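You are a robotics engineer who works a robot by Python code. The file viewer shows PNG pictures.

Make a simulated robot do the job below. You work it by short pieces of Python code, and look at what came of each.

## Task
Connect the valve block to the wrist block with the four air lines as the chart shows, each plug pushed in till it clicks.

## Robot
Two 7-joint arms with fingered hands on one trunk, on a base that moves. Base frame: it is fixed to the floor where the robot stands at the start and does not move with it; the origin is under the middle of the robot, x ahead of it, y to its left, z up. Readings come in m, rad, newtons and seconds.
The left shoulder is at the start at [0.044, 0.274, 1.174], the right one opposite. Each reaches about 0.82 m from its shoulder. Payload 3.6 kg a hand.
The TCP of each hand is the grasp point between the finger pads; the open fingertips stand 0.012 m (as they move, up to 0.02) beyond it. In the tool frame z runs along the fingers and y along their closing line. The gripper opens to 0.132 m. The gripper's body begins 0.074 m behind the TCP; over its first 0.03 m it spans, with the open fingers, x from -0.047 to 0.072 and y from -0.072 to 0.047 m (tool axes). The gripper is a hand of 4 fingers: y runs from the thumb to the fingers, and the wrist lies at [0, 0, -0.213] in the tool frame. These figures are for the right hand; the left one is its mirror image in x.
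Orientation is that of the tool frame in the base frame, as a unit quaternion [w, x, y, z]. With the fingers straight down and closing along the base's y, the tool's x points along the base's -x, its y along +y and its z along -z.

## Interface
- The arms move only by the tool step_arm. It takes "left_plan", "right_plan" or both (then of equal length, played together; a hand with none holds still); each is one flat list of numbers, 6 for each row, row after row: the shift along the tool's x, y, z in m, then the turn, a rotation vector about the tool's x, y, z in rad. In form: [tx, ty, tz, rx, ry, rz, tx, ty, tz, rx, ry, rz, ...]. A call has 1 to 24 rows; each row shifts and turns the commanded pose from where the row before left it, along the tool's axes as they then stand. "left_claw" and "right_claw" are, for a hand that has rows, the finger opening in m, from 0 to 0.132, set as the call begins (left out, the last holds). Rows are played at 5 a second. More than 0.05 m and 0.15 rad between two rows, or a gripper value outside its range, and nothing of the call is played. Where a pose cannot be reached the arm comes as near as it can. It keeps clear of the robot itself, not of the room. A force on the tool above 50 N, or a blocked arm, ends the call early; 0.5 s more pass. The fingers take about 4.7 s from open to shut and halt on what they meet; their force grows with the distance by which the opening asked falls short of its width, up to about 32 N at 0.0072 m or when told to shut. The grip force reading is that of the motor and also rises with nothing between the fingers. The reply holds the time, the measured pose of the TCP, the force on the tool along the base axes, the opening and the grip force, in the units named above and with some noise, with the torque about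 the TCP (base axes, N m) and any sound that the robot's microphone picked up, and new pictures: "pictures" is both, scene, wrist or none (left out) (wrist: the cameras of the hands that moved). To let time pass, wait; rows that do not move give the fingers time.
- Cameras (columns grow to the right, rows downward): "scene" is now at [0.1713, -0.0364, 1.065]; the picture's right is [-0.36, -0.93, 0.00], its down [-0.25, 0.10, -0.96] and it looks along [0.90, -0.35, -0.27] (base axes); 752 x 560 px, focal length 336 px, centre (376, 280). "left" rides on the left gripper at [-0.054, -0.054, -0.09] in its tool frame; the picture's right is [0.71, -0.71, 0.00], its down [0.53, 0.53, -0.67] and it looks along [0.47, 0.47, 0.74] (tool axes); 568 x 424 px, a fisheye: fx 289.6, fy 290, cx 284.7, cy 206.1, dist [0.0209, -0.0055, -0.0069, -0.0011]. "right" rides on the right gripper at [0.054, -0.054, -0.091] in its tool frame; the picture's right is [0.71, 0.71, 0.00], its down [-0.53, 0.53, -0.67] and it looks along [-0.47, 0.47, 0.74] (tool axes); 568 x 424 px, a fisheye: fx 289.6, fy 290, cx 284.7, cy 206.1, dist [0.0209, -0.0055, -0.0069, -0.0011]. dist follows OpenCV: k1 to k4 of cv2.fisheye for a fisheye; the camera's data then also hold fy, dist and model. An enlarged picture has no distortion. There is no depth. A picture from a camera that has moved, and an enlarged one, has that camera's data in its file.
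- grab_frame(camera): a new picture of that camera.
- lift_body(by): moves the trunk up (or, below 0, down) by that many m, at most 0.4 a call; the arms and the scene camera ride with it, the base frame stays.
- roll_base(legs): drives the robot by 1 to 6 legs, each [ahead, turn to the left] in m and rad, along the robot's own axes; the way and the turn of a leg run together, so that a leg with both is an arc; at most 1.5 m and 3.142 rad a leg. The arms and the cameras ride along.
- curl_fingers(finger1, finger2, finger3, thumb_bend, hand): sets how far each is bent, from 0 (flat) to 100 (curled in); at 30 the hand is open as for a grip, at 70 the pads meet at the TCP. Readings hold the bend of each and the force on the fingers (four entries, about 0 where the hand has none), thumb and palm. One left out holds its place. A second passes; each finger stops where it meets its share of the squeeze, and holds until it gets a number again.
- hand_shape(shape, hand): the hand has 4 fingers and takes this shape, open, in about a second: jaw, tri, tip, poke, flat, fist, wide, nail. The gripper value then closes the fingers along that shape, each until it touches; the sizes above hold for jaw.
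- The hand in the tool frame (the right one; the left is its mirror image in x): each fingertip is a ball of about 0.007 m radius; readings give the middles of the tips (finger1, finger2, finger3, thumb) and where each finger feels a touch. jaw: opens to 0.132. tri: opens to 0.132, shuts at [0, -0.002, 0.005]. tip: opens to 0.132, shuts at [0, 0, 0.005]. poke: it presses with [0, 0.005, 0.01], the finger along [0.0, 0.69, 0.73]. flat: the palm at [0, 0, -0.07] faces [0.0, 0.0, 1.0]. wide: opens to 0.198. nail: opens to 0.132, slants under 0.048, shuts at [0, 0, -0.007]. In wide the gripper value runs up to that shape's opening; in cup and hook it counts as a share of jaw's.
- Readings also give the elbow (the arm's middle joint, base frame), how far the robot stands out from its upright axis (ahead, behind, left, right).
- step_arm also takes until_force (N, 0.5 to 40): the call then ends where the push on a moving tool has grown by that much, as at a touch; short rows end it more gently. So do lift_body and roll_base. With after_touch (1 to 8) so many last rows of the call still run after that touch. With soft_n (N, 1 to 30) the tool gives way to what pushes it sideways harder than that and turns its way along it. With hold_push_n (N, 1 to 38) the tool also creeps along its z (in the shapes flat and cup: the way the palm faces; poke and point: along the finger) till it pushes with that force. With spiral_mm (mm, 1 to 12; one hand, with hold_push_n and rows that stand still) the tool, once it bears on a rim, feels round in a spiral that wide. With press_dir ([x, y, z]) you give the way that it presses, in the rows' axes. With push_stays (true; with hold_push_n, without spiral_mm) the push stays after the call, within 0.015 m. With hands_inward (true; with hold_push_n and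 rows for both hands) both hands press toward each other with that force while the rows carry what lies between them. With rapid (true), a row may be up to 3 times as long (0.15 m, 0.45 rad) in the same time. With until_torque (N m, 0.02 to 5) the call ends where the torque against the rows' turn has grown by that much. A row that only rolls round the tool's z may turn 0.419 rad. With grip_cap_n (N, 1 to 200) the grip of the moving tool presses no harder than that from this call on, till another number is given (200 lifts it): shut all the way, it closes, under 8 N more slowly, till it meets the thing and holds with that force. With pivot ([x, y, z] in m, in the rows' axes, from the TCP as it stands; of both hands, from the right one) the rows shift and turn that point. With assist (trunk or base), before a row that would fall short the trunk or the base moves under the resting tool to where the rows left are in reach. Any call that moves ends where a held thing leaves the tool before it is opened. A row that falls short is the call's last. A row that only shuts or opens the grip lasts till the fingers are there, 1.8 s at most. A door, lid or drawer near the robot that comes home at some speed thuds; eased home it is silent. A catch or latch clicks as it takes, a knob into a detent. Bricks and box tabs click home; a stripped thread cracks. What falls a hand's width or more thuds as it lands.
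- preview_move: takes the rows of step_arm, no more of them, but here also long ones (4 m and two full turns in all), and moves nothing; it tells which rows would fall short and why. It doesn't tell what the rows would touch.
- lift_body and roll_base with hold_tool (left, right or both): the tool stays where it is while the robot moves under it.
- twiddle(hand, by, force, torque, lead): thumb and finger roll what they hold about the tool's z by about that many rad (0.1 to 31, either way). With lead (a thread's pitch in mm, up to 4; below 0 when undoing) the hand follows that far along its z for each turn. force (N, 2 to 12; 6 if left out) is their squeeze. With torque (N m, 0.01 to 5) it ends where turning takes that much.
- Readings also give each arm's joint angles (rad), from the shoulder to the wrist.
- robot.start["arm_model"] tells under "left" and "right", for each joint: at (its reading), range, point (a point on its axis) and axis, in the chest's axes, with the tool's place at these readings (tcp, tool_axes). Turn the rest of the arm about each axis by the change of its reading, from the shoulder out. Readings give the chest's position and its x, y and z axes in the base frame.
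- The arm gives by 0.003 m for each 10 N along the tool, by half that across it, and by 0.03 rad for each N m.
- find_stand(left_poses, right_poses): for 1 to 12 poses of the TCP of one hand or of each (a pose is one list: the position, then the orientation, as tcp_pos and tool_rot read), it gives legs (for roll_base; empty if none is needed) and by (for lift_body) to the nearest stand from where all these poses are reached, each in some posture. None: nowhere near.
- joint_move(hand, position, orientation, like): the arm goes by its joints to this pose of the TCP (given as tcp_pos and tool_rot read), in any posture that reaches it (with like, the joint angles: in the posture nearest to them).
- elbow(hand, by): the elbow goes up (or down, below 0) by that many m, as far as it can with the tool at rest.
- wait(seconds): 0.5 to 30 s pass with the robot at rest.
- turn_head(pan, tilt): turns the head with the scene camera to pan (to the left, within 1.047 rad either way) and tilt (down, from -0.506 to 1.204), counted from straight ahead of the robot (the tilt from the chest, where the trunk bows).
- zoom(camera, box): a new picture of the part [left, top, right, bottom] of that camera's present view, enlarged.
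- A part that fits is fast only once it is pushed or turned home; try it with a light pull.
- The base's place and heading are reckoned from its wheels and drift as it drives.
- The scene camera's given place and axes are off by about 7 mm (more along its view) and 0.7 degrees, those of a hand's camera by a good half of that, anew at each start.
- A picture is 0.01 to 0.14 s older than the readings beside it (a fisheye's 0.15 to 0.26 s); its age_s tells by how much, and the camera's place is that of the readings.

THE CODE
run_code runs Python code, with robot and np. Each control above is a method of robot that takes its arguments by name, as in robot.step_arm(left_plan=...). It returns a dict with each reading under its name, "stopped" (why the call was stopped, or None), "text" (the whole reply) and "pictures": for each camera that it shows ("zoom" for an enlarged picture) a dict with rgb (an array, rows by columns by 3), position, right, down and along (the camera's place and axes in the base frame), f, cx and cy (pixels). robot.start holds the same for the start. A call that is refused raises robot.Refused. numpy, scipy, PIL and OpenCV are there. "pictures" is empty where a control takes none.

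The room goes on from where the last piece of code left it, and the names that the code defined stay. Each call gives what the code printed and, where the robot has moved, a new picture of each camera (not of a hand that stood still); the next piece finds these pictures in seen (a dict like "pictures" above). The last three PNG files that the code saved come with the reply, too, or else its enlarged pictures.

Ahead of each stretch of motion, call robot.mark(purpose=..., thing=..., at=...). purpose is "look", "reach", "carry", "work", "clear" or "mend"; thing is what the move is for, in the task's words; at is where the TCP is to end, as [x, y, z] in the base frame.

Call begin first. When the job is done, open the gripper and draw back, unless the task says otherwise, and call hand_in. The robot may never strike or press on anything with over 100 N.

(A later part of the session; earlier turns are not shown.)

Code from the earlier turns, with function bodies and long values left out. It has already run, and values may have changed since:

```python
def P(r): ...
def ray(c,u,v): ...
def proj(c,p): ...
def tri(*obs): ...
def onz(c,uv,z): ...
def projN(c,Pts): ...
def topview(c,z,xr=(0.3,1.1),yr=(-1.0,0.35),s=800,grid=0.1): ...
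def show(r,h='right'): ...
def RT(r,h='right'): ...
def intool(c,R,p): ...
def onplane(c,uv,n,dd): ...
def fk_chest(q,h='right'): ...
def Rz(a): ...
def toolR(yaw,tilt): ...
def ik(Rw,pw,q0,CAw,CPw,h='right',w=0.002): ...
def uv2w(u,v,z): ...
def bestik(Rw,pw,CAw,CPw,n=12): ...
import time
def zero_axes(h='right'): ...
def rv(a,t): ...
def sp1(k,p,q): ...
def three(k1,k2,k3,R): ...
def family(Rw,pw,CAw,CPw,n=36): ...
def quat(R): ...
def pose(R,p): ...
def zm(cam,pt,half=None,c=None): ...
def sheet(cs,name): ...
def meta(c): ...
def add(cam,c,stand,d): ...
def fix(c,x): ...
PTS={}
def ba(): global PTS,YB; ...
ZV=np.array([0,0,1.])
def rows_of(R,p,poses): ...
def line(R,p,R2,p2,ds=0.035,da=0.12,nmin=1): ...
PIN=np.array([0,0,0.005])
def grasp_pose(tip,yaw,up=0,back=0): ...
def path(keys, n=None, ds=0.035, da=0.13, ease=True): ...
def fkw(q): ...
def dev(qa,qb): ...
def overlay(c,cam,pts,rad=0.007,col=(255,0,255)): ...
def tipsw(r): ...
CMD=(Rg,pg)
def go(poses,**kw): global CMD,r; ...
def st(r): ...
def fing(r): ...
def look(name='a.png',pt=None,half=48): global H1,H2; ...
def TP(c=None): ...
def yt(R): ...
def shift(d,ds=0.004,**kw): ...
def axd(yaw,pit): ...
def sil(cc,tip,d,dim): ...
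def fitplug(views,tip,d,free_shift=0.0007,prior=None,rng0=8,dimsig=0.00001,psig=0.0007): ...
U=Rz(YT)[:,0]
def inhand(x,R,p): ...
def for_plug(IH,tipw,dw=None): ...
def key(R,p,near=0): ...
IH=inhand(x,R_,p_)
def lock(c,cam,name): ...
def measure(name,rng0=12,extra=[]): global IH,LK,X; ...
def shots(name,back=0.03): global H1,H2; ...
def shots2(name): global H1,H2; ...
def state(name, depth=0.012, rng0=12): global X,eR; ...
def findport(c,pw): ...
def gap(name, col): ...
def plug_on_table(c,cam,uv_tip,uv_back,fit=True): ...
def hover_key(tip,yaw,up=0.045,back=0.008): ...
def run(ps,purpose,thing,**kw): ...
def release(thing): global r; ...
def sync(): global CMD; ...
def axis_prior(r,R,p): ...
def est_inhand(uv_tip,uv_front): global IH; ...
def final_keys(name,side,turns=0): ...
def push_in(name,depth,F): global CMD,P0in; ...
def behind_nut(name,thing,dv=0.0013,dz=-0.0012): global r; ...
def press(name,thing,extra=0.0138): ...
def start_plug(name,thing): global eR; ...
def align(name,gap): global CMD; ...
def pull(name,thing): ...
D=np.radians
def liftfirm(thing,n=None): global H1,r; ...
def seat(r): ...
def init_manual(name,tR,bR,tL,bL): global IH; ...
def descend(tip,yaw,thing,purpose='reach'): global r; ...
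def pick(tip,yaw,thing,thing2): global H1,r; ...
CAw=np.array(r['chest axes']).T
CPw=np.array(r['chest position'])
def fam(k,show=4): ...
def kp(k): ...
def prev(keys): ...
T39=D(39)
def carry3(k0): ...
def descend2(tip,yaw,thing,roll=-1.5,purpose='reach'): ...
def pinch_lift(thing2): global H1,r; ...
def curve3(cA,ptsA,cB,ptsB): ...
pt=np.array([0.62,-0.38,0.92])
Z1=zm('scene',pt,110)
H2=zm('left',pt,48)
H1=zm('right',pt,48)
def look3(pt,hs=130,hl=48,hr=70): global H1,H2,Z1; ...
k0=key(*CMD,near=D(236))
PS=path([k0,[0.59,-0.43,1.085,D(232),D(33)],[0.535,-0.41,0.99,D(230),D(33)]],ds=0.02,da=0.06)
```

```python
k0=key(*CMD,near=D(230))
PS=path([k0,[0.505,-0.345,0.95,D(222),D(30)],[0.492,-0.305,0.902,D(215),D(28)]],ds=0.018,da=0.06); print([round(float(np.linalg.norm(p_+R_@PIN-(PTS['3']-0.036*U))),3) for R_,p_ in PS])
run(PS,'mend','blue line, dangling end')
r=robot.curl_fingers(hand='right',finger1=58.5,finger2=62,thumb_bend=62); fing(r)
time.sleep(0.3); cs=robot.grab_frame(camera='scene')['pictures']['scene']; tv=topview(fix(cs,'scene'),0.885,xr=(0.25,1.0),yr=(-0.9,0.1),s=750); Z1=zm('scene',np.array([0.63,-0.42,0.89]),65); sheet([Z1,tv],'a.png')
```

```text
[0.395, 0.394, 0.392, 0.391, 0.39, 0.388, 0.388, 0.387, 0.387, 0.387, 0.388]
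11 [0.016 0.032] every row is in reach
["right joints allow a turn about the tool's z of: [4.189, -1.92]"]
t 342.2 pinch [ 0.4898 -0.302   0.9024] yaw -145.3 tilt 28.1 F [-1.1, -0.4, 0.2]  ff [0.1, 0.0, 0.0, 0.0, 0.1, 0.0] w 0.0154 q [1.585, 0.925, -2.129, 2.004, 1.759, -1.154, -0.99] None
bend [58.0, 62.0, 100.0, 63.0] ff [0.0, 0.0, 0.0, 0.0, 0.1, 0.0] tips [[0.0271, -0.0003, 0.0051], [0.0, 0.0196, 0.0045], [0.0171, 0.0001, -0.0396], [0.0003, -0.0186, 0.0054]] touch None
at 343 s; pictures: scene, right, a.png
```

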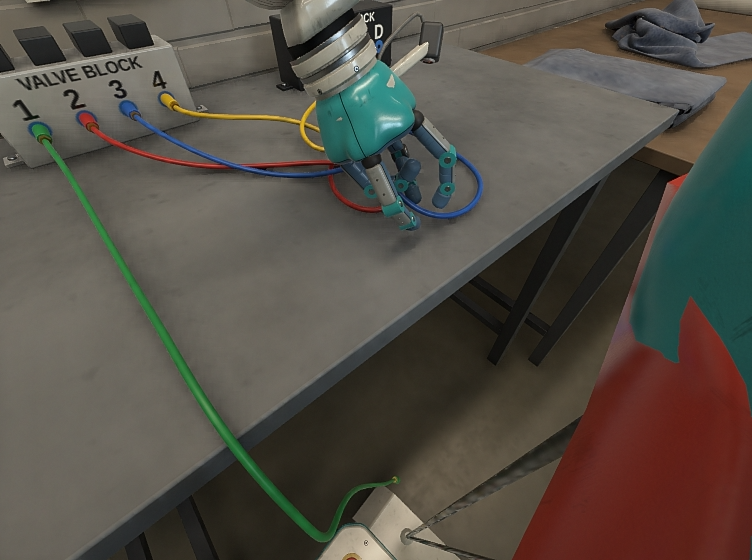

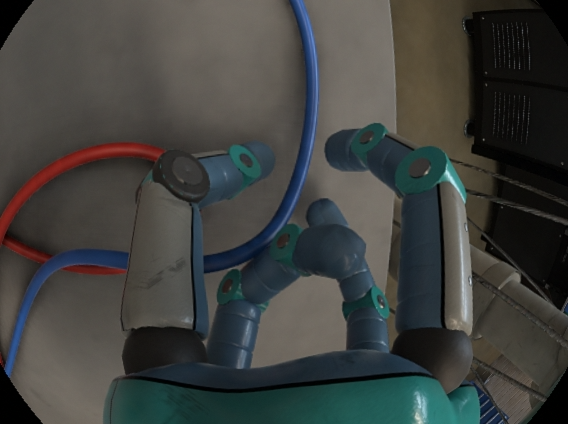

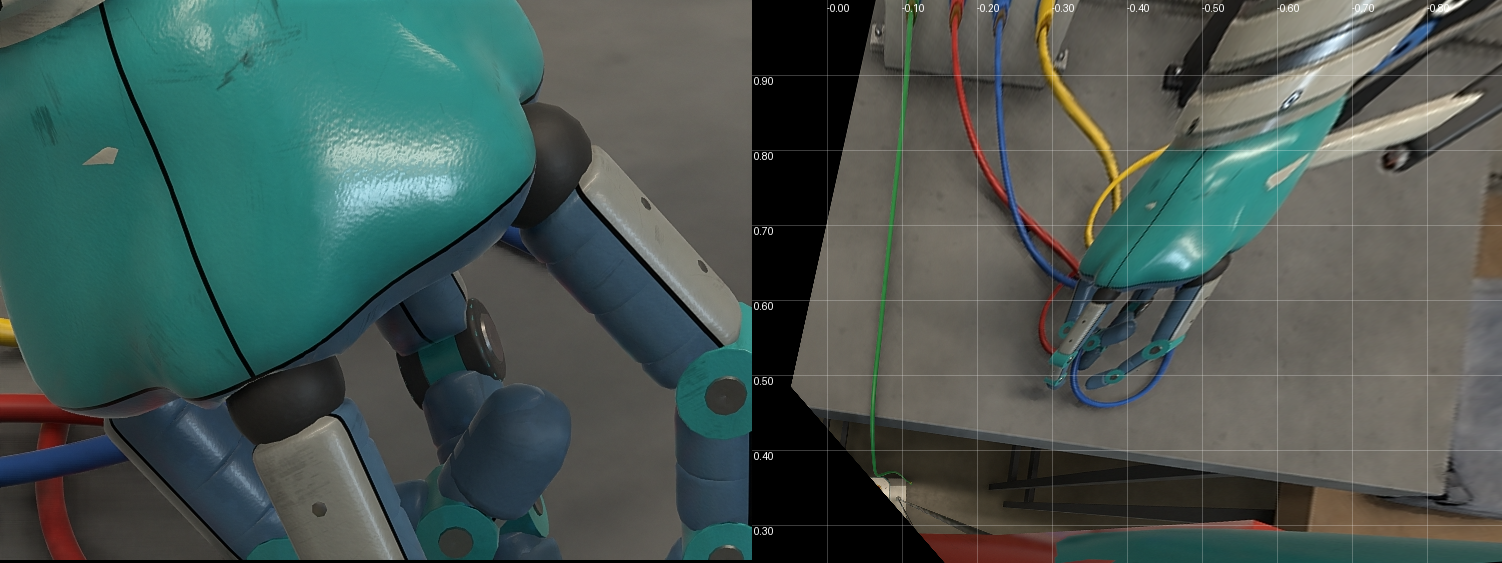

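```python
sync(); k0=key(*CMD,near=D(215))
fam([0.63,-0.42,0.89,D(10),T39]); fam([0.71,-0.52,0.925,D(-25),T39])
for sg,yl in ((1,[222,290,350,370,370,335,352]),(-1,[208,130,50,10,10,-25,-8])):
    ks=[[0.495,-0.30,0.955,D(yl[0]),D(28)],[0.56,-0.36,0.985,D(yl[1]),D(30)],[0.61,-0.41,0.97,D(yl[2]),D(35)],[0.62,-0.42,0.935,D(yl[3]),T39],[0.63,-0.42,0.89,D(yl[4]),T39],[0.71,-0.52,0.925,D(yl[5]),T39],[0.79,-0.597,0.922,D(yl[6]),D(36)]]
    prev(ks); q=np.array(r['right_joint angles'])
    for i,(R_,p_) in enumerate(path([k0]+ks,n=36)):
        q,e,el=ik(R_,p_,q,CAw,CPw)
        if i%3==2: print(p_.round(2),round(yt(R_)[0]),q.round(2),round(e,4),el.round(2))
```

```text
[ 0.63 -0.42  0.89] 10 q6 sign 1 10
    mg 0.38 [-0.12  0.53  0.17  2.02 -2.48  1.24 -1.68] [ 0.22 -0.44  0.98]
    mg 0.44 [-0.15  0.81 -0.03  2.02 -2.42  1.04 -1.42] [ 0.21 -0.51  1.04]
    mg 0.44 [-0.09  1.1  -0.26  2.02 -2.42  0.84 -1.14] [ 0.23 -0.56  1.1 ]
    mg 0.35 [ 0.11  1.35 -0.63  2.02 -2.51  0.65 -0.79] [ 0.27 -0.58  1.17]
    mg 0.10 [ 0.68  1.52 -1.35  2.02 -2.76  0.5  -0.29] [ 0.32 -0.58  1.24]
[ 0.63 -0.42  0.89] 10 q6 sign -1 11
    mg 0.49 [-0.12  0.53  0.17  2.02  0.66 -1.24  1.46] [ 0.22 -0.44  0.98]
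    mg 0.49 [-0.15  0.81 -0.03  2.02  0.72 -1.04  1.72] [ 0.21 -0.51  1.04]
    mg 0.49 [-0.09  1.1  -0.26  2.02  0.72 -0.84  2.  ] [ 0.23 -0.56  1.1 ]
    mg 0.49 [ 0.11  1.35 -0.63  2.02  0.63 -0.65  2.35] [ 0.27 -0.58  1.17]
    mg 0.15 [ 0.68  1.52 -1.35  2.02  0.38 -0.5   2.85] [ 0.32 -0.58  1.24]
    mg 0.03 [ 1.64  1.34 -2.54  2.02 -0.28 -0.47 -2.42] [ 0.4  -0.54  1.32]
[ 0.71 -0.52  0.92] -25 q6 sign 1 12
    mg 0.03 [ 0.19  0.6   0.13  1.74 -2.84  1.35 -1.12] [ 0.31 -0.46  1.01]
    mg 0.23 [ 0.22  0.98 -0.24  1.74 -2.63  1.18 -0.72] [ 0.31 -0.53  1.08]
    mg 0.36 [ 0.51  1.31 -0.82  1.74 -2.5   0.96 -0.33] [ 0.33 -0.57  1.18]
    mg 0.38 [ 1.28  1.41 -1.86  1.74 -2.48  0.7   0.12] [ 0.38 -0.55  1.28]
[ 0.71 -0.52  0.92] -25 q6 sign -1 11
    mg 0.62 [ 0.22  0.47  0.25  1.74  0.23 -1.39  1.89] [ 0.32 -0.43  0.99]
    mg 0.70 [ 0.18  0.72  0.02  1.74  0.38 -1.3   2.16] [ 0.3  -0.49  1.03]
    mg 0.58 [ 0.22  0.98 -0.24  1.74  0.51 -1.18  2.42] [ 0.31 -0.53  1.08]
    mg 0.32 [ 0.36  1.21 -0.58  1.74  0.61 -1.04  2.68] [ 0.32 -0.56  1.15]
    mg 0.05 [ 0.72  1.39 -1.12  1.74  0.67 -0.87  2.95] [ 0.35 -0.57  1.22]
    mg 0.10 [ 1.7   1.26 -2.46  1.74  0.56 -0.54 -2.63] [ 0.42 -0.52  1.33]
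every row is in reach
right fingertips at the last pose, as now bent (base frame): [[0.811, -0.6, 0.938], [0.787, -0.617, 0.922], [0.778, -0.596, 0.968], [0.793, -0.579, 0.922]]
[ 0.5  -0.3   0.96] -136 [ 1.71  0.96 -2.1   2.1   1.79 -1.25 -1.08] 0.0 [ 0.51 -0.43  1.34]
[ 0.52 -0.31  0.98] -115 [ 1.77  0.96 -2.11  2.15  1.66 -1.31 -1.32] 0.0 [ 0.51 -0.43  1.36]
[ 0.54 -0.33  0.99] -95 [ 1.82  0.99 -2.16  2.22  1.48 -1.32 -1.57] 0.0 [ 0.5  -0.43  1.37]
[ 0.56 -0.35  0.99] -74 [ 1.85  1.06 -2.24  2.3   1.24 -1.28 -1.82] 0.0 [ 0.48 -0.45  1.38]
[ 0.57 -0.37  0.99] -53 [ 1.88  1.15 -2.35  2.36  0.96 -1.19 -2.08] 0.0 [ 0.46 -0.47  1.39]
[ 0.59 -0.39  0.98] -33 [ 1.9   1.28 -2.48  2.37  0.65 -1.03 -2.36] 0.0 [ 0.43 -0.5   1.39]
[ 0.61 -0.41  0.98] -12 [ 1.84  1.47 -2.52  2.32  0.38 -0.8  -2.69] 0.0 [ 0.39 -0.54  1.37]
[ 0.61 -0.42  0.95] 8 [ 1.67  1.57 -2.47  2.19  0.01 -0.48 -2.82] 0.0 [ 0.36 -0.56  1.35]
[ 0.64 -0.44  0.9 ] 2 [ 1.44  1.42 -2.31  2.01 -0.07 -0.53 -2.62] 0.0 [ 0.4  -0.55  1.31]
[ 0.68 -0.48  0.92] -18 [ 1.55  1.36 -2.35  1.91  0.29 -0.63 -2.59] 0.0 [ 0.42 -0.53  1.33]
[ 0.74 -0.56  0.93] -21 [ 1.6   1.24 -2.46  1.52  0.54 -0.32 -2.71] 0.0 [ 0.44 -0.51  1.33]
[ 0.79 -0.6   0.93] -8 [ 1.48  1.15 -2.47  1.1   0.03  0.15 -2.33] 0.0 [ 0.46 -0.5   1.29]
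every row is in reach
right fingertips at the last pose, as now bent (base frame): [[0.811, -0.6, 0.938], [0.787, -0.617, 0.922], [0.778, -0.596, 0.968], [0.793, -0.579, 0.922]]
[ 0.5  -0.3   0.96] -157 [ 1.68  1.04 -2.08  2.03  1.93 -1.22 -0.94] 0.0 [ 0.49 -0.46  1.34]
[ 0.52 -0.32  0.98] 178 [ 1.68  1.17 -2.08  1.91  2.11 -1.22 -0.82] 0.0 [ 0.47 -0.49  1.35]
[ 0.54 -0.34  0.99] 153 [ 1.65  1.29 -2.09  1.8   2.26 -1.18 -0.68] 0.0 [ 0.44 -0.51  1.35]
[ 0.56 -0.36  0.99] 128 [ 1.62  1.4  -2.1   1.75  2.39 -1.09 -0.49] 0.0 [ 0.41 -0.53  1.34]
[ 0.58 -0.38  0.99] 103 [ 1.6   1.5  -2.13  1.75  2.49 -0.93 -0.27] 0.0 [ 0.38 -0.55  1.34]
[ 0.6  -0.4   0.98] 78 [ 1.59  1.6  -2.18  1.81  2.55 -0.7  -0.02] 0.0 [ 0.35 -0.56  1.34]
[ 0.61 -0.41  0.98] 53 [ 1.66  1.66 -2.32  1.93  2.52 -0.37  0.32] 0.0 [ 0.33 -0.57  1.35]
[ 0.61 -0.42  0.97] 28 [ 1.34  1.74 -2.    2.1   1.06 -0.21  2.05] 0.0004 [ 0.31 -0.58  1.33]
[ 0.62 -0.42  0.91] 10 [ 0.75  1.59 -1.45  2.1   0.3  -0.49  2.95] 0.0 [ 0.32 -0.58  1.26]
[ 0.67 -0.46  0.91] -11 [ 0.56  1.46 -1.09  1.97  0.5  -0.78  2.95] 0.0 [ 0.33 -0.58  1.22]
[ 0.73 -0.55  0.93] -23 [ 0.64  1.36 -0.99  1.61  0.76 -0.79  2.73] 0.0 [ 0.35 -0.57  1.21]
[ 0.79 -0.6   0.93] -8 [ 0.74  1.22 -0.97  1.1   1.38 -0.63  1.78] 0.0 [ 0.39 -0.55  1.19]
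at 343 s; pictures: scene
```

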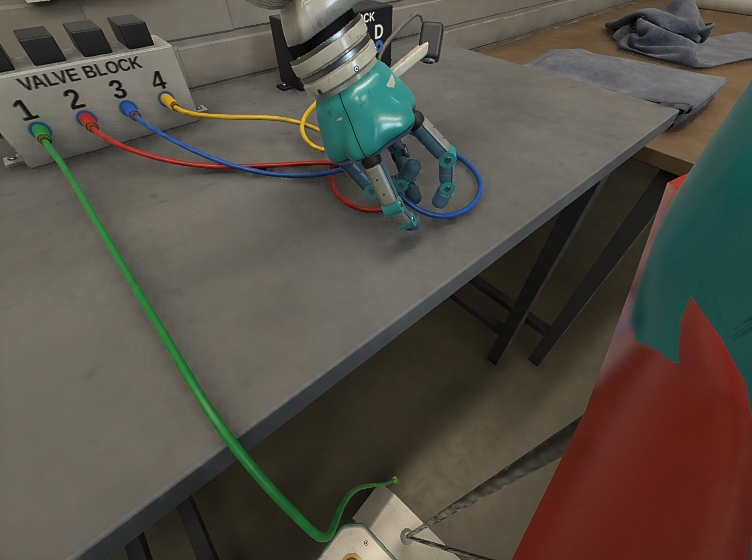

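```python
ks=[k0,[0.492,-0.302,0.95,D(219),D(28)],[0.56,-0.36,0.98,D(285),D(30)],[0.61,-0.425,0.955,D(352),D(37)]]
run(path(ks,ds=0.02,da=0.135),'reach','blue line, second plug'); time.sleep(0.3)
cs=robot.grab_frame(camera='scene')['pictures']['scene']; tv=topview(fix(cs,'scene'),0.885,xr=(0.25,1.0),yr=(-0.9,0.1),s=750); H1=zm('right',np.array([0.65,-0.43,0.89]),90); sheet([H1,tv],'a.png')
```

```text
22 [0.02  0.132] every row is in reach
["right joints allow a turn about the tool's z of: [6.283, -0.349]"]
t 347.8 pinch [ 0.6111 -0.4249  0.9544] yaw -8.2 tilt 37.2 F [0.5, 0.3, 0.3]  ff [0.0, 0.0, 0.1, 0.1, 0.1, 0.0] w 0.0179 q [1.587, 1.587, -2.297, 2.29, 0.278, -0.761, -2.827] None
at 348 s; pictures: scene, right, a.png
```

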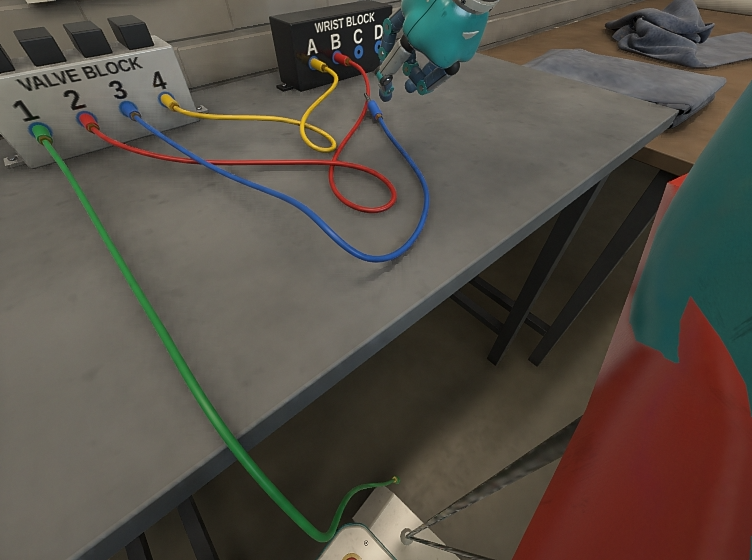

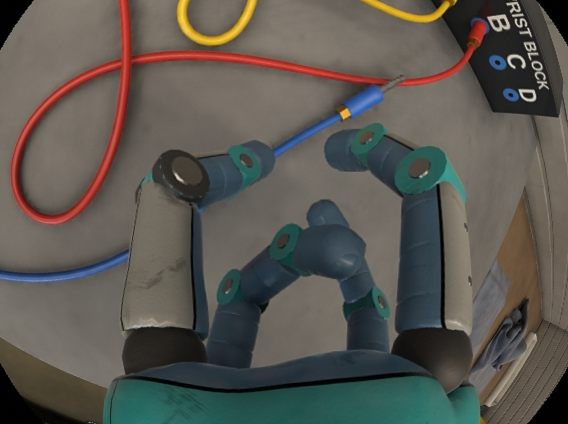

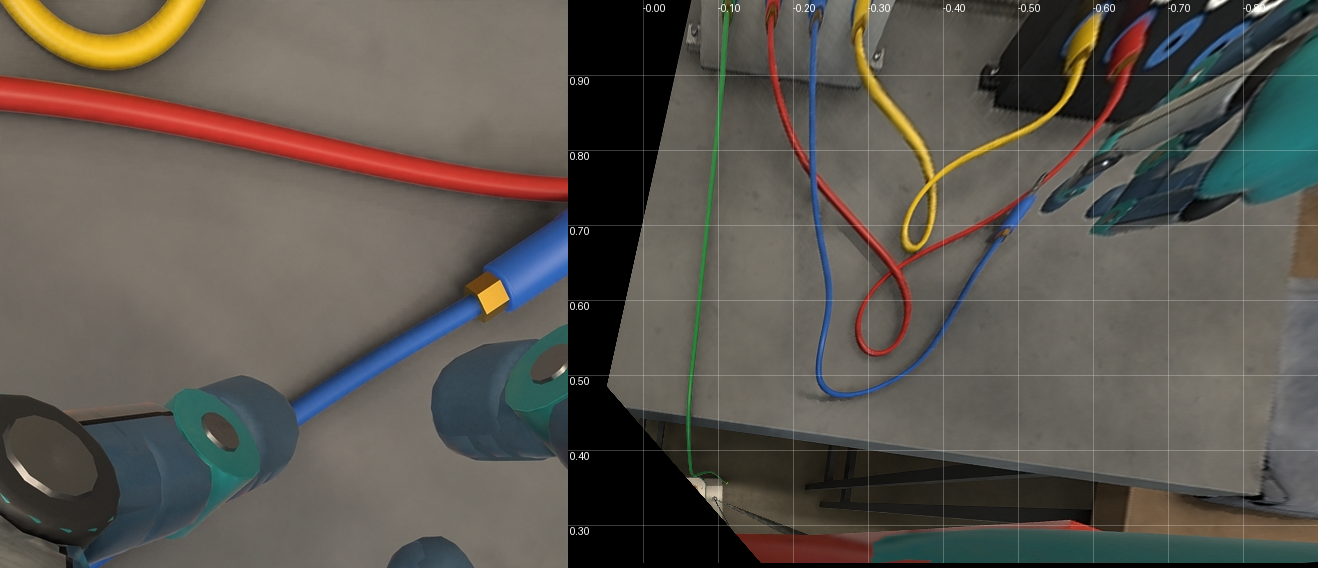

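```python
look3(np.array([0.70,-0.49,0.89]),hs=65,hl=30,hr=60)
```

```text
at 348 s; pictures: a.png
```

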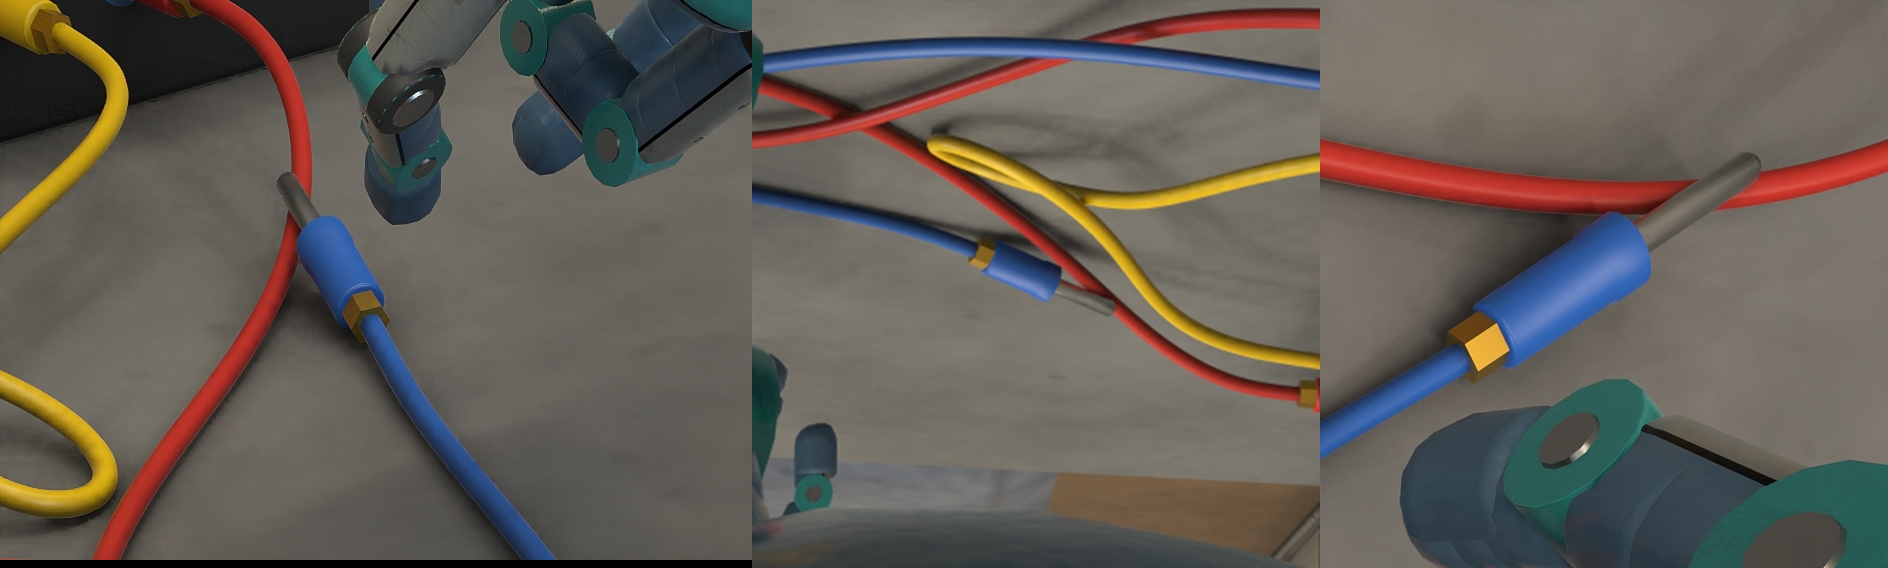

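```python
cS,cL,cR=fix(Z1,'scene'),fix(H2,'left'),fix(H1,'right')
tp,e1=tri((cS,(287,178)),(cL,(1113-752,309)),(cR,(1752-1320,162))); nb,e2=tri((cS,(369,320)),(cL,(974-752,250)),(cR,(1467-1320,354)))
d=tp-nb; print(tp,e1,nb,e2,np.linalg.norm(d),np.degrees(np.arctan2(d[1],d[0])),np.degrees(np.arcsin(d[2]/np.linalg.norm(d)))); d/=np.linalg.norm(d)
RC=curve3(cR,[(5,160),(100,180),(200,193),(280,197)],cS,[(298,130),(298,220),(281,270),(255,335),(205,400),(150,470),(108,555)])
lf=np.cross(ZV,d); lf/=np.linalg.norm(lf)
for q_ in RC: print('behind tip %.1f left %.1f z %.4f'%(-1000*(q_-tp)@d,1000*(q_-tp)@lf,q_[2]))
```

```text
[ 0.7348 -0.4982  0.9011] [0.0026, 0.0013, 0.0029] [ 0.6779 -0.4695  0.8874] [0.0012, 0.0018, 0.0023] 0.06524503031422837 -26.730054726787177 12.197894225697802
(5, 160) [218. 384.] [ 0.6947 -0.4304  0.8789] 0.0
(100, 180) [239. 359.] [ 0.7054 -0.4497  0.876 ] 0.0001
(200, 193) [258. 329.] [ 0.719  -0.4716  0.8731] 0.0
(280, 197) [270. 302.] [ 0.7315 -0.4899  0.8715] 0.0
behind tip 69.5 left 42.5 z 0.8789
behind tip 52.3 left 30.1 z 0.8760
behind tip 31.4 left 16.6 z 0.8731
behind tip 12.8 left 5.9 z 0.8715
at 348 s; pictures: none, as the robot has not moved
```

```python
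sync(); k0=key(*CMD); yb=D(-28); g=tp-0.0495*d
robot.mark(purpose='reach',thing='blue line, second plug',at=g.tolist())
r=robot.curl_fingers(hand='right',finger1=58,finger2=63.5,thumb_bend=64.3); fing(r)
run(path([k0,np.r_[g+[-0.004,0.002,0.026],yb,D(44)]],ds=0.016,da=0.08),'reach','blue line, second plug'); time.sleep(0.3)
look3(g+0.012*d,hs=65,hl=24,hr=95)
```

```text
bend [57.0, 63.0, 100.0, 65.0] ff [0.0, 0.0, 0.0, 0.0, 0.1, 0.1] tips [[0.0284, -0.0007, 0.0046], [-0.0001, 0.0181, 0.0042], [0.0171, 0.0001, -0.0396], [0.0012, -0.0171, 0.0057]] touch None
9 [0.014 0.052] every row is in reach
["right joints allow a turn about the tool's z of: [6.283, -0.698]"]
t 350.8 pinch [ 0.6861 -0.474   0.9167] yaw -27.9 tilt 44.1 F [0.1, -0.3, -0.4]  ff [0.0, 0.0, 0.0, 0.1, 0.1, 0.0] w 0.0178 q [1.414, 1.323, -2.159, 1.963, 0.309, -0.918, -2.496] None
at 351 s; pictures: scene, right, a.png
```

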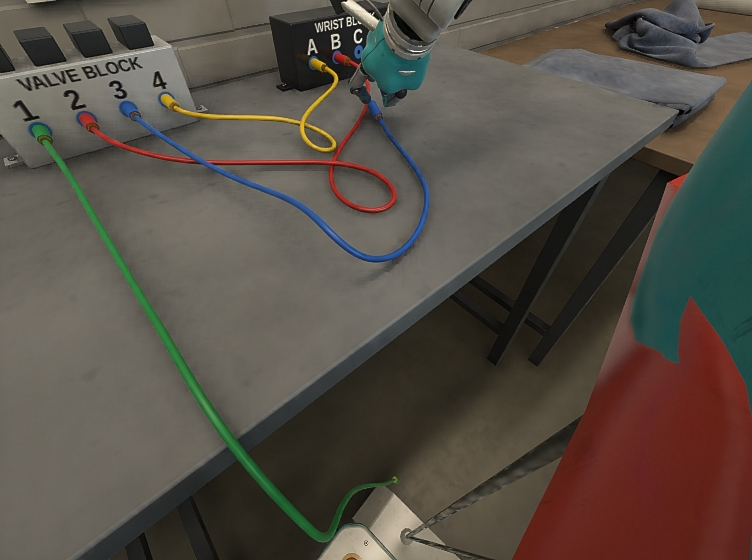

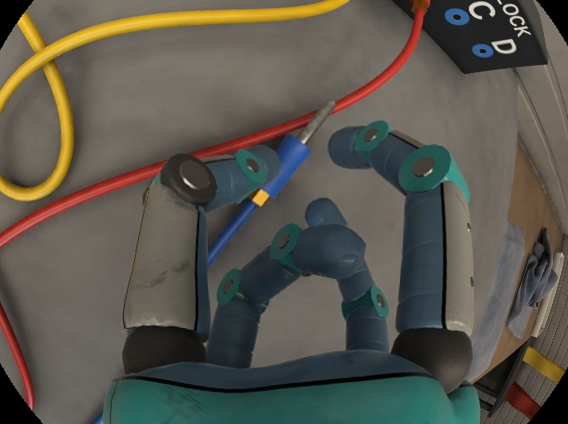

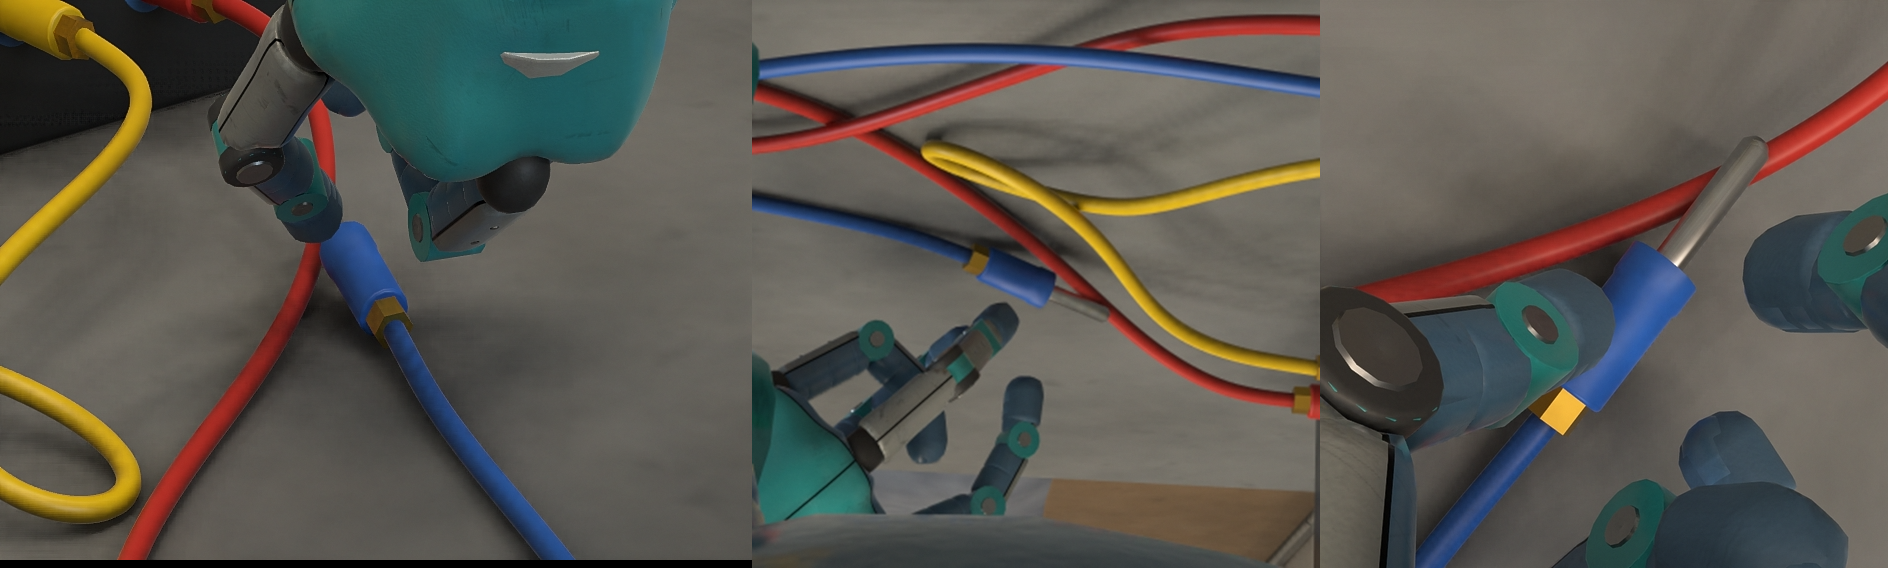

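```python
cS,cL,cR=fix(Z1,'scene'),fix(H2,'left'),fix(H1,'right')
tp,e1=tri((cL,(1106-752,315)),(cR,(1757-1320,144))); nb,e2=tri((cL,(968-752,257)),(cR,(1549-1320,420))); d=tp-nb; print(tp,e1,nb,e2,np.linalg.norm(d)); d/=np.linalg.norm(d)
x,ims=fitplug([cR,cL],tp,d,free_shift=0.001); sheet(ims,'a.png'); print(x[:3],np.degrees(x[3:5]),x[5:8]); tp=x[:3]; d=axd(*x[3:5]); print('grasp',tp-0.0495*d,'rear',tp-0.06*d)
lf=np.cross(ZV,d); lf/=np.linalg.norm(lf)
for uv in [(60,280),(160,256),(260,229),(340,203)]:
    q_=onz(cR,uv,0.8845); print('behind tip %.1f left %.1f z %.4f'%(-1000*(q_-tp)@d,1000*(q_-tp)@lf,q_[2]))
```

```text
[ 0.7347 -0.5002  0.9002] [0.0014, 0.0014] [ 0.6776 -0.4708  0.8862] [0.0015, 0.0015] 0.0657658269508195
[ 0.7346 -0.5004  0.8997] [-28.6259  11.7291] [-0.0003 -0.0001  0.0004]
grasp [ 0.692  -0.4771  0.8896] rear [ 0.683  -0.4722  0.8875]
behind tip 62.1 left 38.8 z 0.8845
behind tip 47.9 left 27.4 z 0.8845
behind tip 31.5 left 14.8 z 0.8845
behind tip 16.0 left 4.0 z 0.8845
at 351 s; pictures: a.png
```

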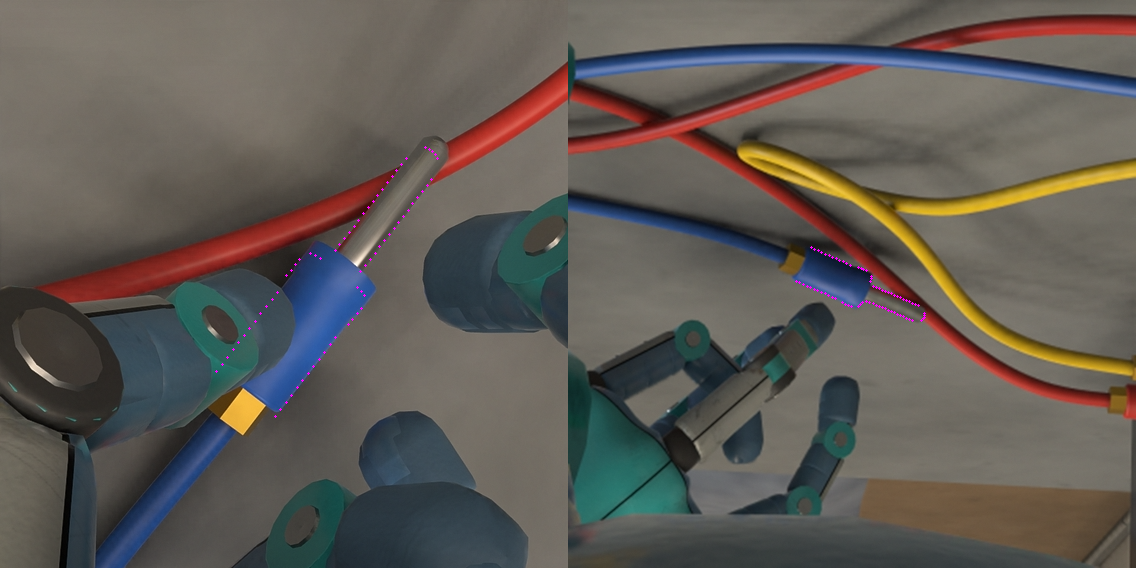

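```python
g=tp-0.046*d; g[2]=0.8902; yb=x[3]
sync(); off=CMD[1]-TP()[1]; off[2]=0
Rg=rv(Rz(yb)[:,0],D(-1))@toolR(yb,D(44.5)); pg=g+off-Rg@PIN
run(line(*CMD,Rg,pg+0.016*ZV,ds=0.007)+line(Rg,pg+0.016*ZV,Rg,pg+0.004*ZV,ds=0.006)+line(Rg,pg+0.004*ZV,Rg,pg,ds=0.0021),'reach','blue line, second plug',until_force=5)
time.sleep(0.3); R,p=TP(); print('z',p+R@PIN); fing(r)
H1=P(robot.zoom(camera='right',box=[220,55,400,235])); H2=zm('left',g,24); sheet([H1,H2],'a.png')
```

```text
8 [0.005 0.008] every row is in reach
["right joints allow a turn about the tool's z of: [6.283, -0.873]"]
t 352.7 pinch [ 0.6961 -0.4778  0.8918] yaw -28.4 tilt 44.5 F [0.9, -0.2, 4.1]  ff [0.0, 0.1, 0.0, 0.1, 0.0, 0.1] w 0.0177 q [1.353, 1.257, -2.147, 1.871, 0.281, -0.906, -2.457] None
z [ 0.6953 -0.4791  0.8926]
bend [57.0, 63.0, 100.0, 65.0] ff [0.0, 0.1, 0.0, 0.1, 0.0, 0.1] tips [[0.0284, -0.0007, 0.0046], [-0.0001, 0.0181, 0.0042], [0.0171, 0.0001, -0.0396], [0.0001, -0.0157, 0.0058]] touch None
at 353 s; pictures: scene, right, a.png
```

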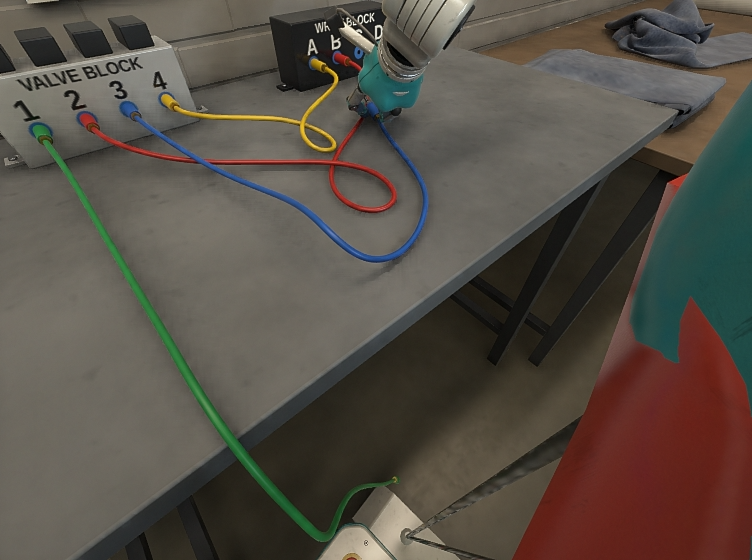

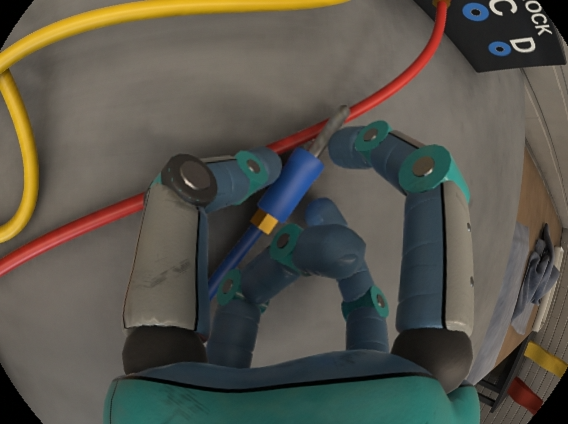

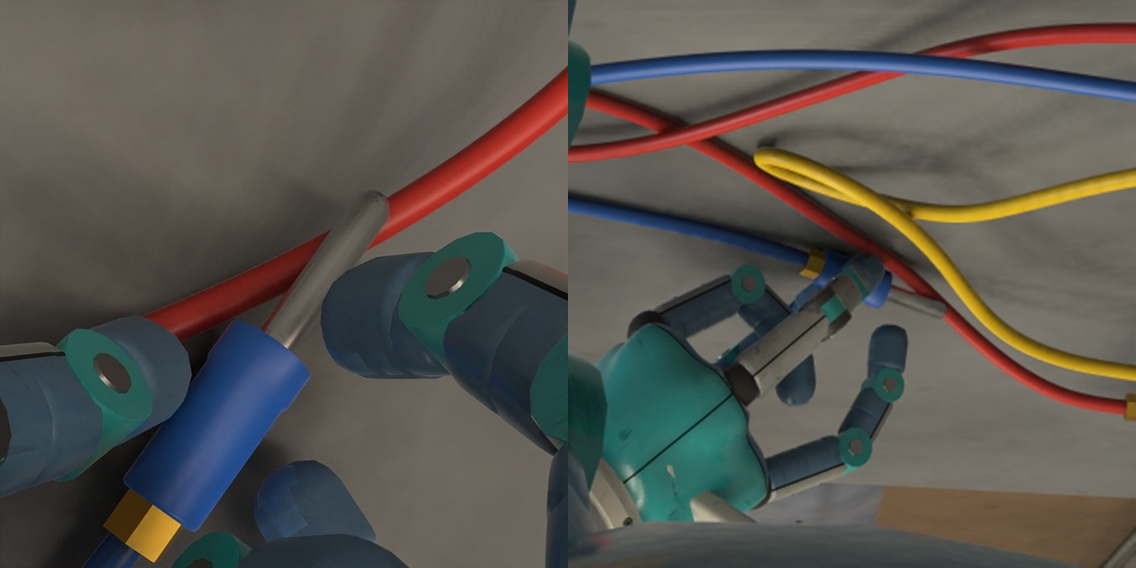

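```python
dh=Rz(yb)[:,0]; R_,p_=CMD
go([(R_,p_-0.003*dh-0.001*lf+0.002*ZV),(R_,p_-0.0052*dh-0.0016*lf+0.001*ZV),(R_,p_-0.0052*dh-0.0016*lf)]); st(r)
time.sleep(0.3); R,p=TP(); print('z',p+R@PIN); fing(r)
H1=P(robot.zoom(camera='right',box=[220,55,400,235])); H2=zm('left',g,24); sheet([H1,H2],'a.png')
```

```text
["right joints allow a turn about the tool's z of: [6.283, -0.873]"]
t 353.6 pinch [ 0.6887 -0.477   0.8895] yaw -28.5 tilt 44.2 F [0.1, -0.2, -0.2]  ff [0.0, 0.0, 0.0, 0.0, 0.0, 0.0] w 0.0178 q [1.347, 1.262, -2.149, 1.888, 0.274, -0.916, -2.45] None
z [ 0.6906 -0.4789  0.8904]
bend [57.0, 63.0, 100.0, 64.0] ff [0.0, 0.0, 0.0, 0.0, 0.0, 0.0] tips [[0.0284, -0.0007, 0.0046], [-0.0001, 0.0181, 0.0042], [0.0171, 0.0001, -0.0396], [-0.0001, -0.0173, 0.0052]] touch None
at 354 s; pictures: scene, right, a.png
```

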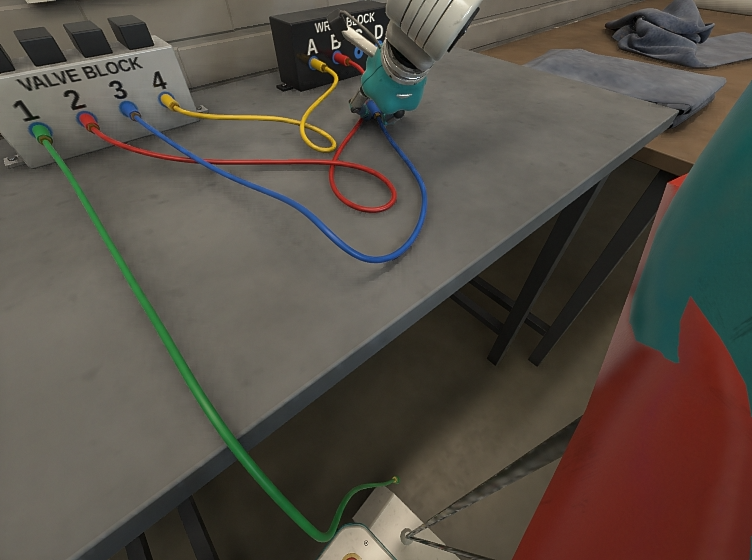

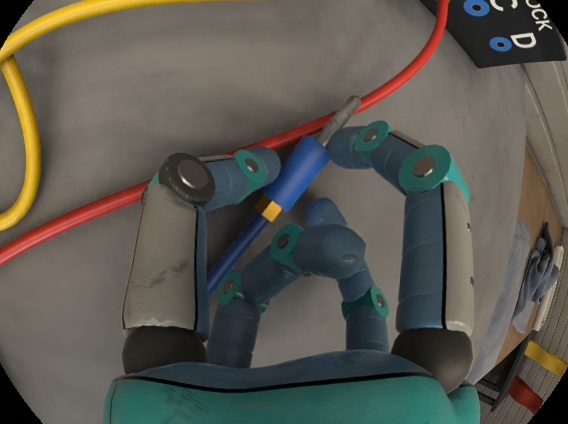

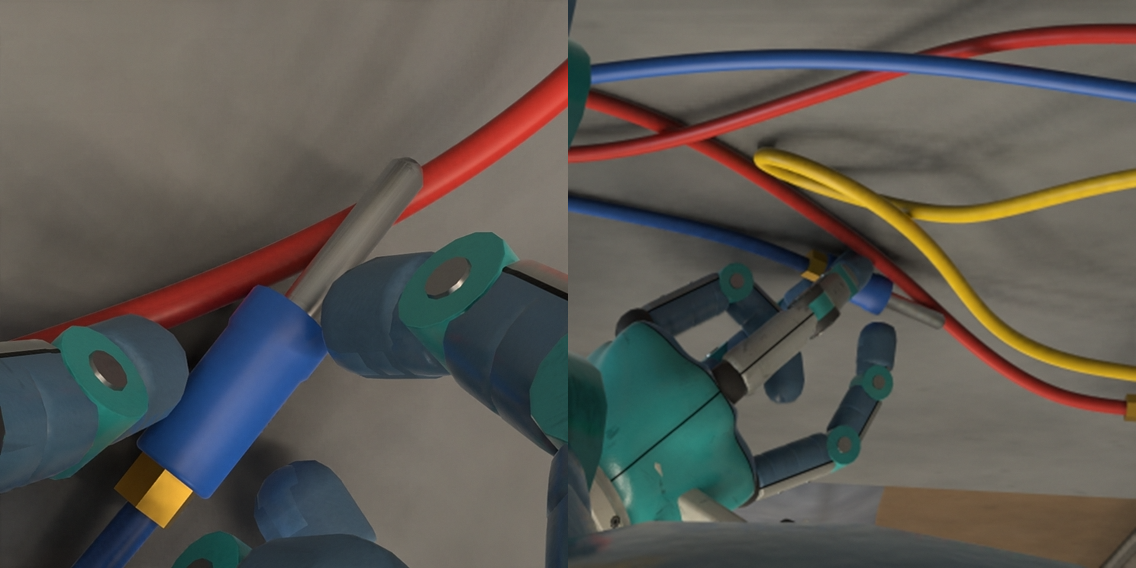

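```python
thing='blue line plug to port C'; pinch_lift(thing); H2=zm('left',g,24); sheet([H1,H2],'a.png')
```

```text
bend [57.0, 67.0, 100.0, 67.0] ff [0.0, 3.5, 0.1, 0.1, 3.5, 0.0] tips [[0.0284, -0.0007, 0.0046], [-0.0002, 0.0119, 0.006], [0.0171, 0.0001, -0.0396], [0.0, -0.011, 0.0049]] touch [None, [0.0008, 0.0074, 0.006], None, [-0.0002, -0.0065, 0.0051]]
contact angles below the tips [-8.0, 3.0]
["right joints allow a turn about the tool's z of: [6.283, -0.873]"]
t 355.7 pinch [ 0.6886 -0.4761  0.8966] yaw -28.4 tilt 44.2 F [0.5, 0.2, -1.0]  ff [0.1, 3.5, 0.0, 0.1, 3.5, 0.0] w 0.0159 q [1.367, 1.274, -2.15, 1.904, 0.288, -0.92, -2.466] None
bend [57.0, 66.0, 100.0, 67.0] ff [0.1, 3.5, 0.0, 0.1, 3.5, 0.0] tips [[0.0284, -0.0007, 0.0046], [-0.0002, 0.0119, 0.006], [0.0171, 0.0001, -0.0396], [0.0, -0.011, 0.0049]] touch [None, [0.0003, 0.0072, 0.0061], None, [0.0004, -0.0071, 0.0054]]
contact angles below the tips [-3.0, 0.0]
bend [57.0, 63.0, 100.0, 69.0] ff [0.0, 9.8, 0.1, 0.0, 10.0, 0.0] tips [[0.0284, -0.0007, 0.0046], [-0.0003, 0.0139, 0.009], [0.0171, 0.0001, -0.0396], [-0.0005, -0.0069, 0.0052]] touch [None, [0.0001, 0.0104, 0.0078], None, [-0.0003, -0.0043, 0.0062]]
contact angles below the tips [-17.0, 11.0]
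at 357 s; pictures: scene, right, a.png
```

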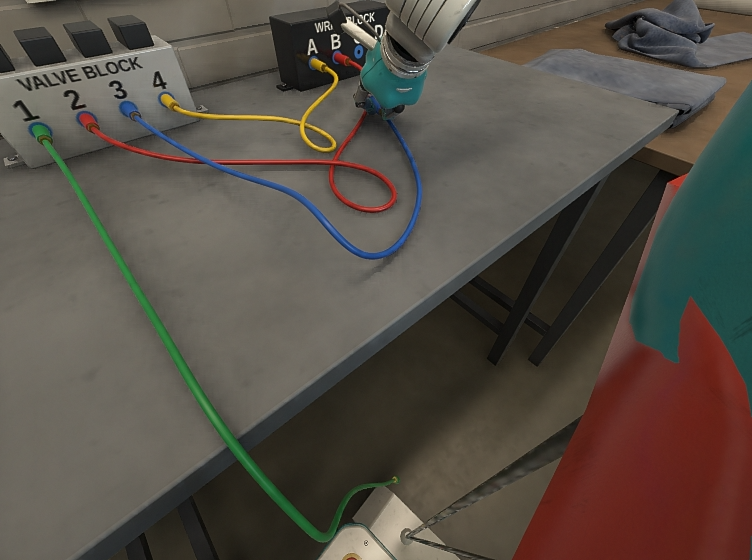

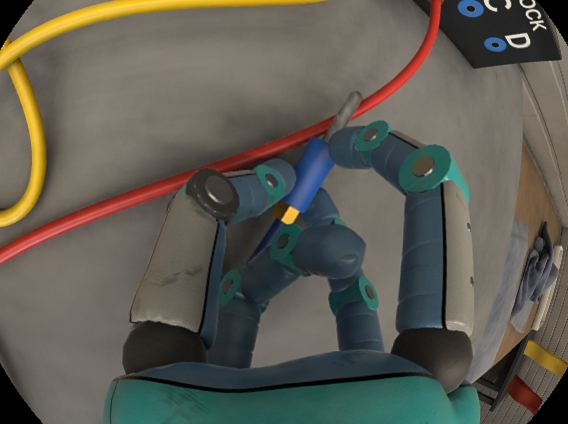

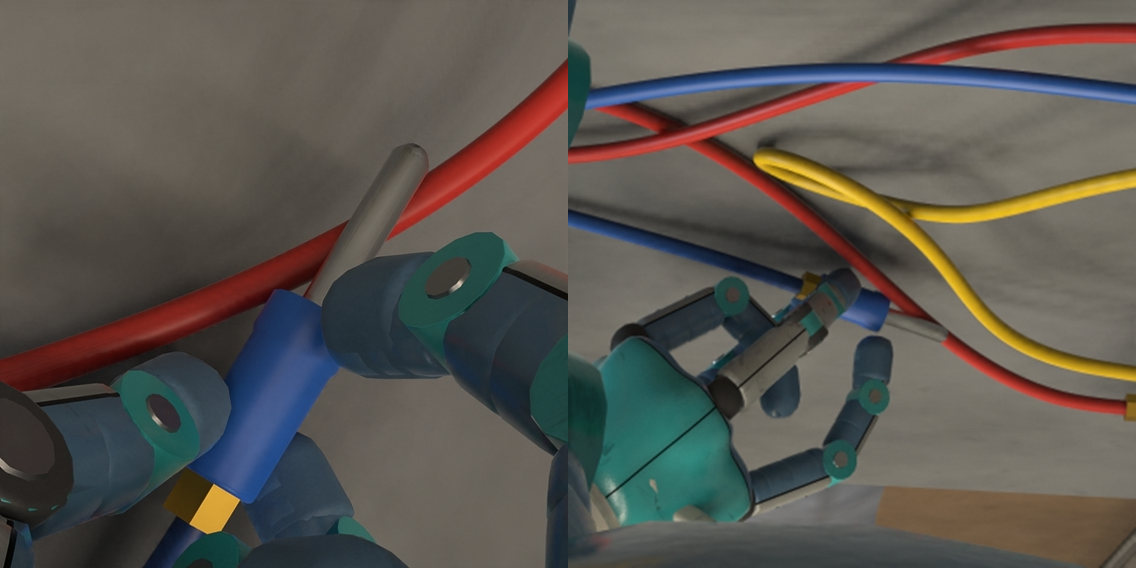

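```python
ims=est_inhand((414,151),(305,312)); sheet(ims,'a.png'); IH1=IH
cL,cR=fix(H2,'left'),fix(H1,'right'); R,p=TP(H1)
x,ims=fitplug([cR,cL],p+R@IH[0],R@IH[1],free_shift=0.003,rng0=14); sheet(ims,'a.png'); print(x[:3],np.degrees(x[3:5]),x[5:8]); IH=inhand(x,R,p); print(IH)
sync(); k0=key(*CMD); fk=final_keys('C',0.5); print(k0,fk)
ps=path([k0,[0.715,-0.53,0.918,D(-26),D(38)],fk[0]-[0,0,0.014,0,0],fk[1]],ds=0.016,da=0.06); print(robot.preview_move(right_plan=rows_of(*CMD,ps))['text'])
```

```text
in hand yaw 1.0 pitch 3.2, tip 57.1 mm ahead (array([0.0431, 0.0014, 0.0454]), array([ 0.7458, -0.0173,  0.6659]))
[ 0.7391 -0.5034  0.9025] [-24.9529   6.9685] [-0.0017  0.0002 -0.0001]
(array([ 0.0436, -0.0011,  0.0394]), array([ 0.7949, -0.0593,  0.6038]))
[ 0.6894 -0.4773  0.8968 -0.4964  0.7728] [array([ 0.7575, -0.5832,  0.9432, -0.1981,  0.6496]), array([ 0.7784, -0.5922,  0.9212, -0.1981,  0.6496])]
every row is in reach
right fingertips at the last pose, as now bent (base frame): [[0.8, -0.597, 0.939], [0.778, -0.606, 0.919], [0.765, -0.589, 0.968], [0.779, -0.585, 0.922]]
at 357 s; pictures: scene, a.png
```

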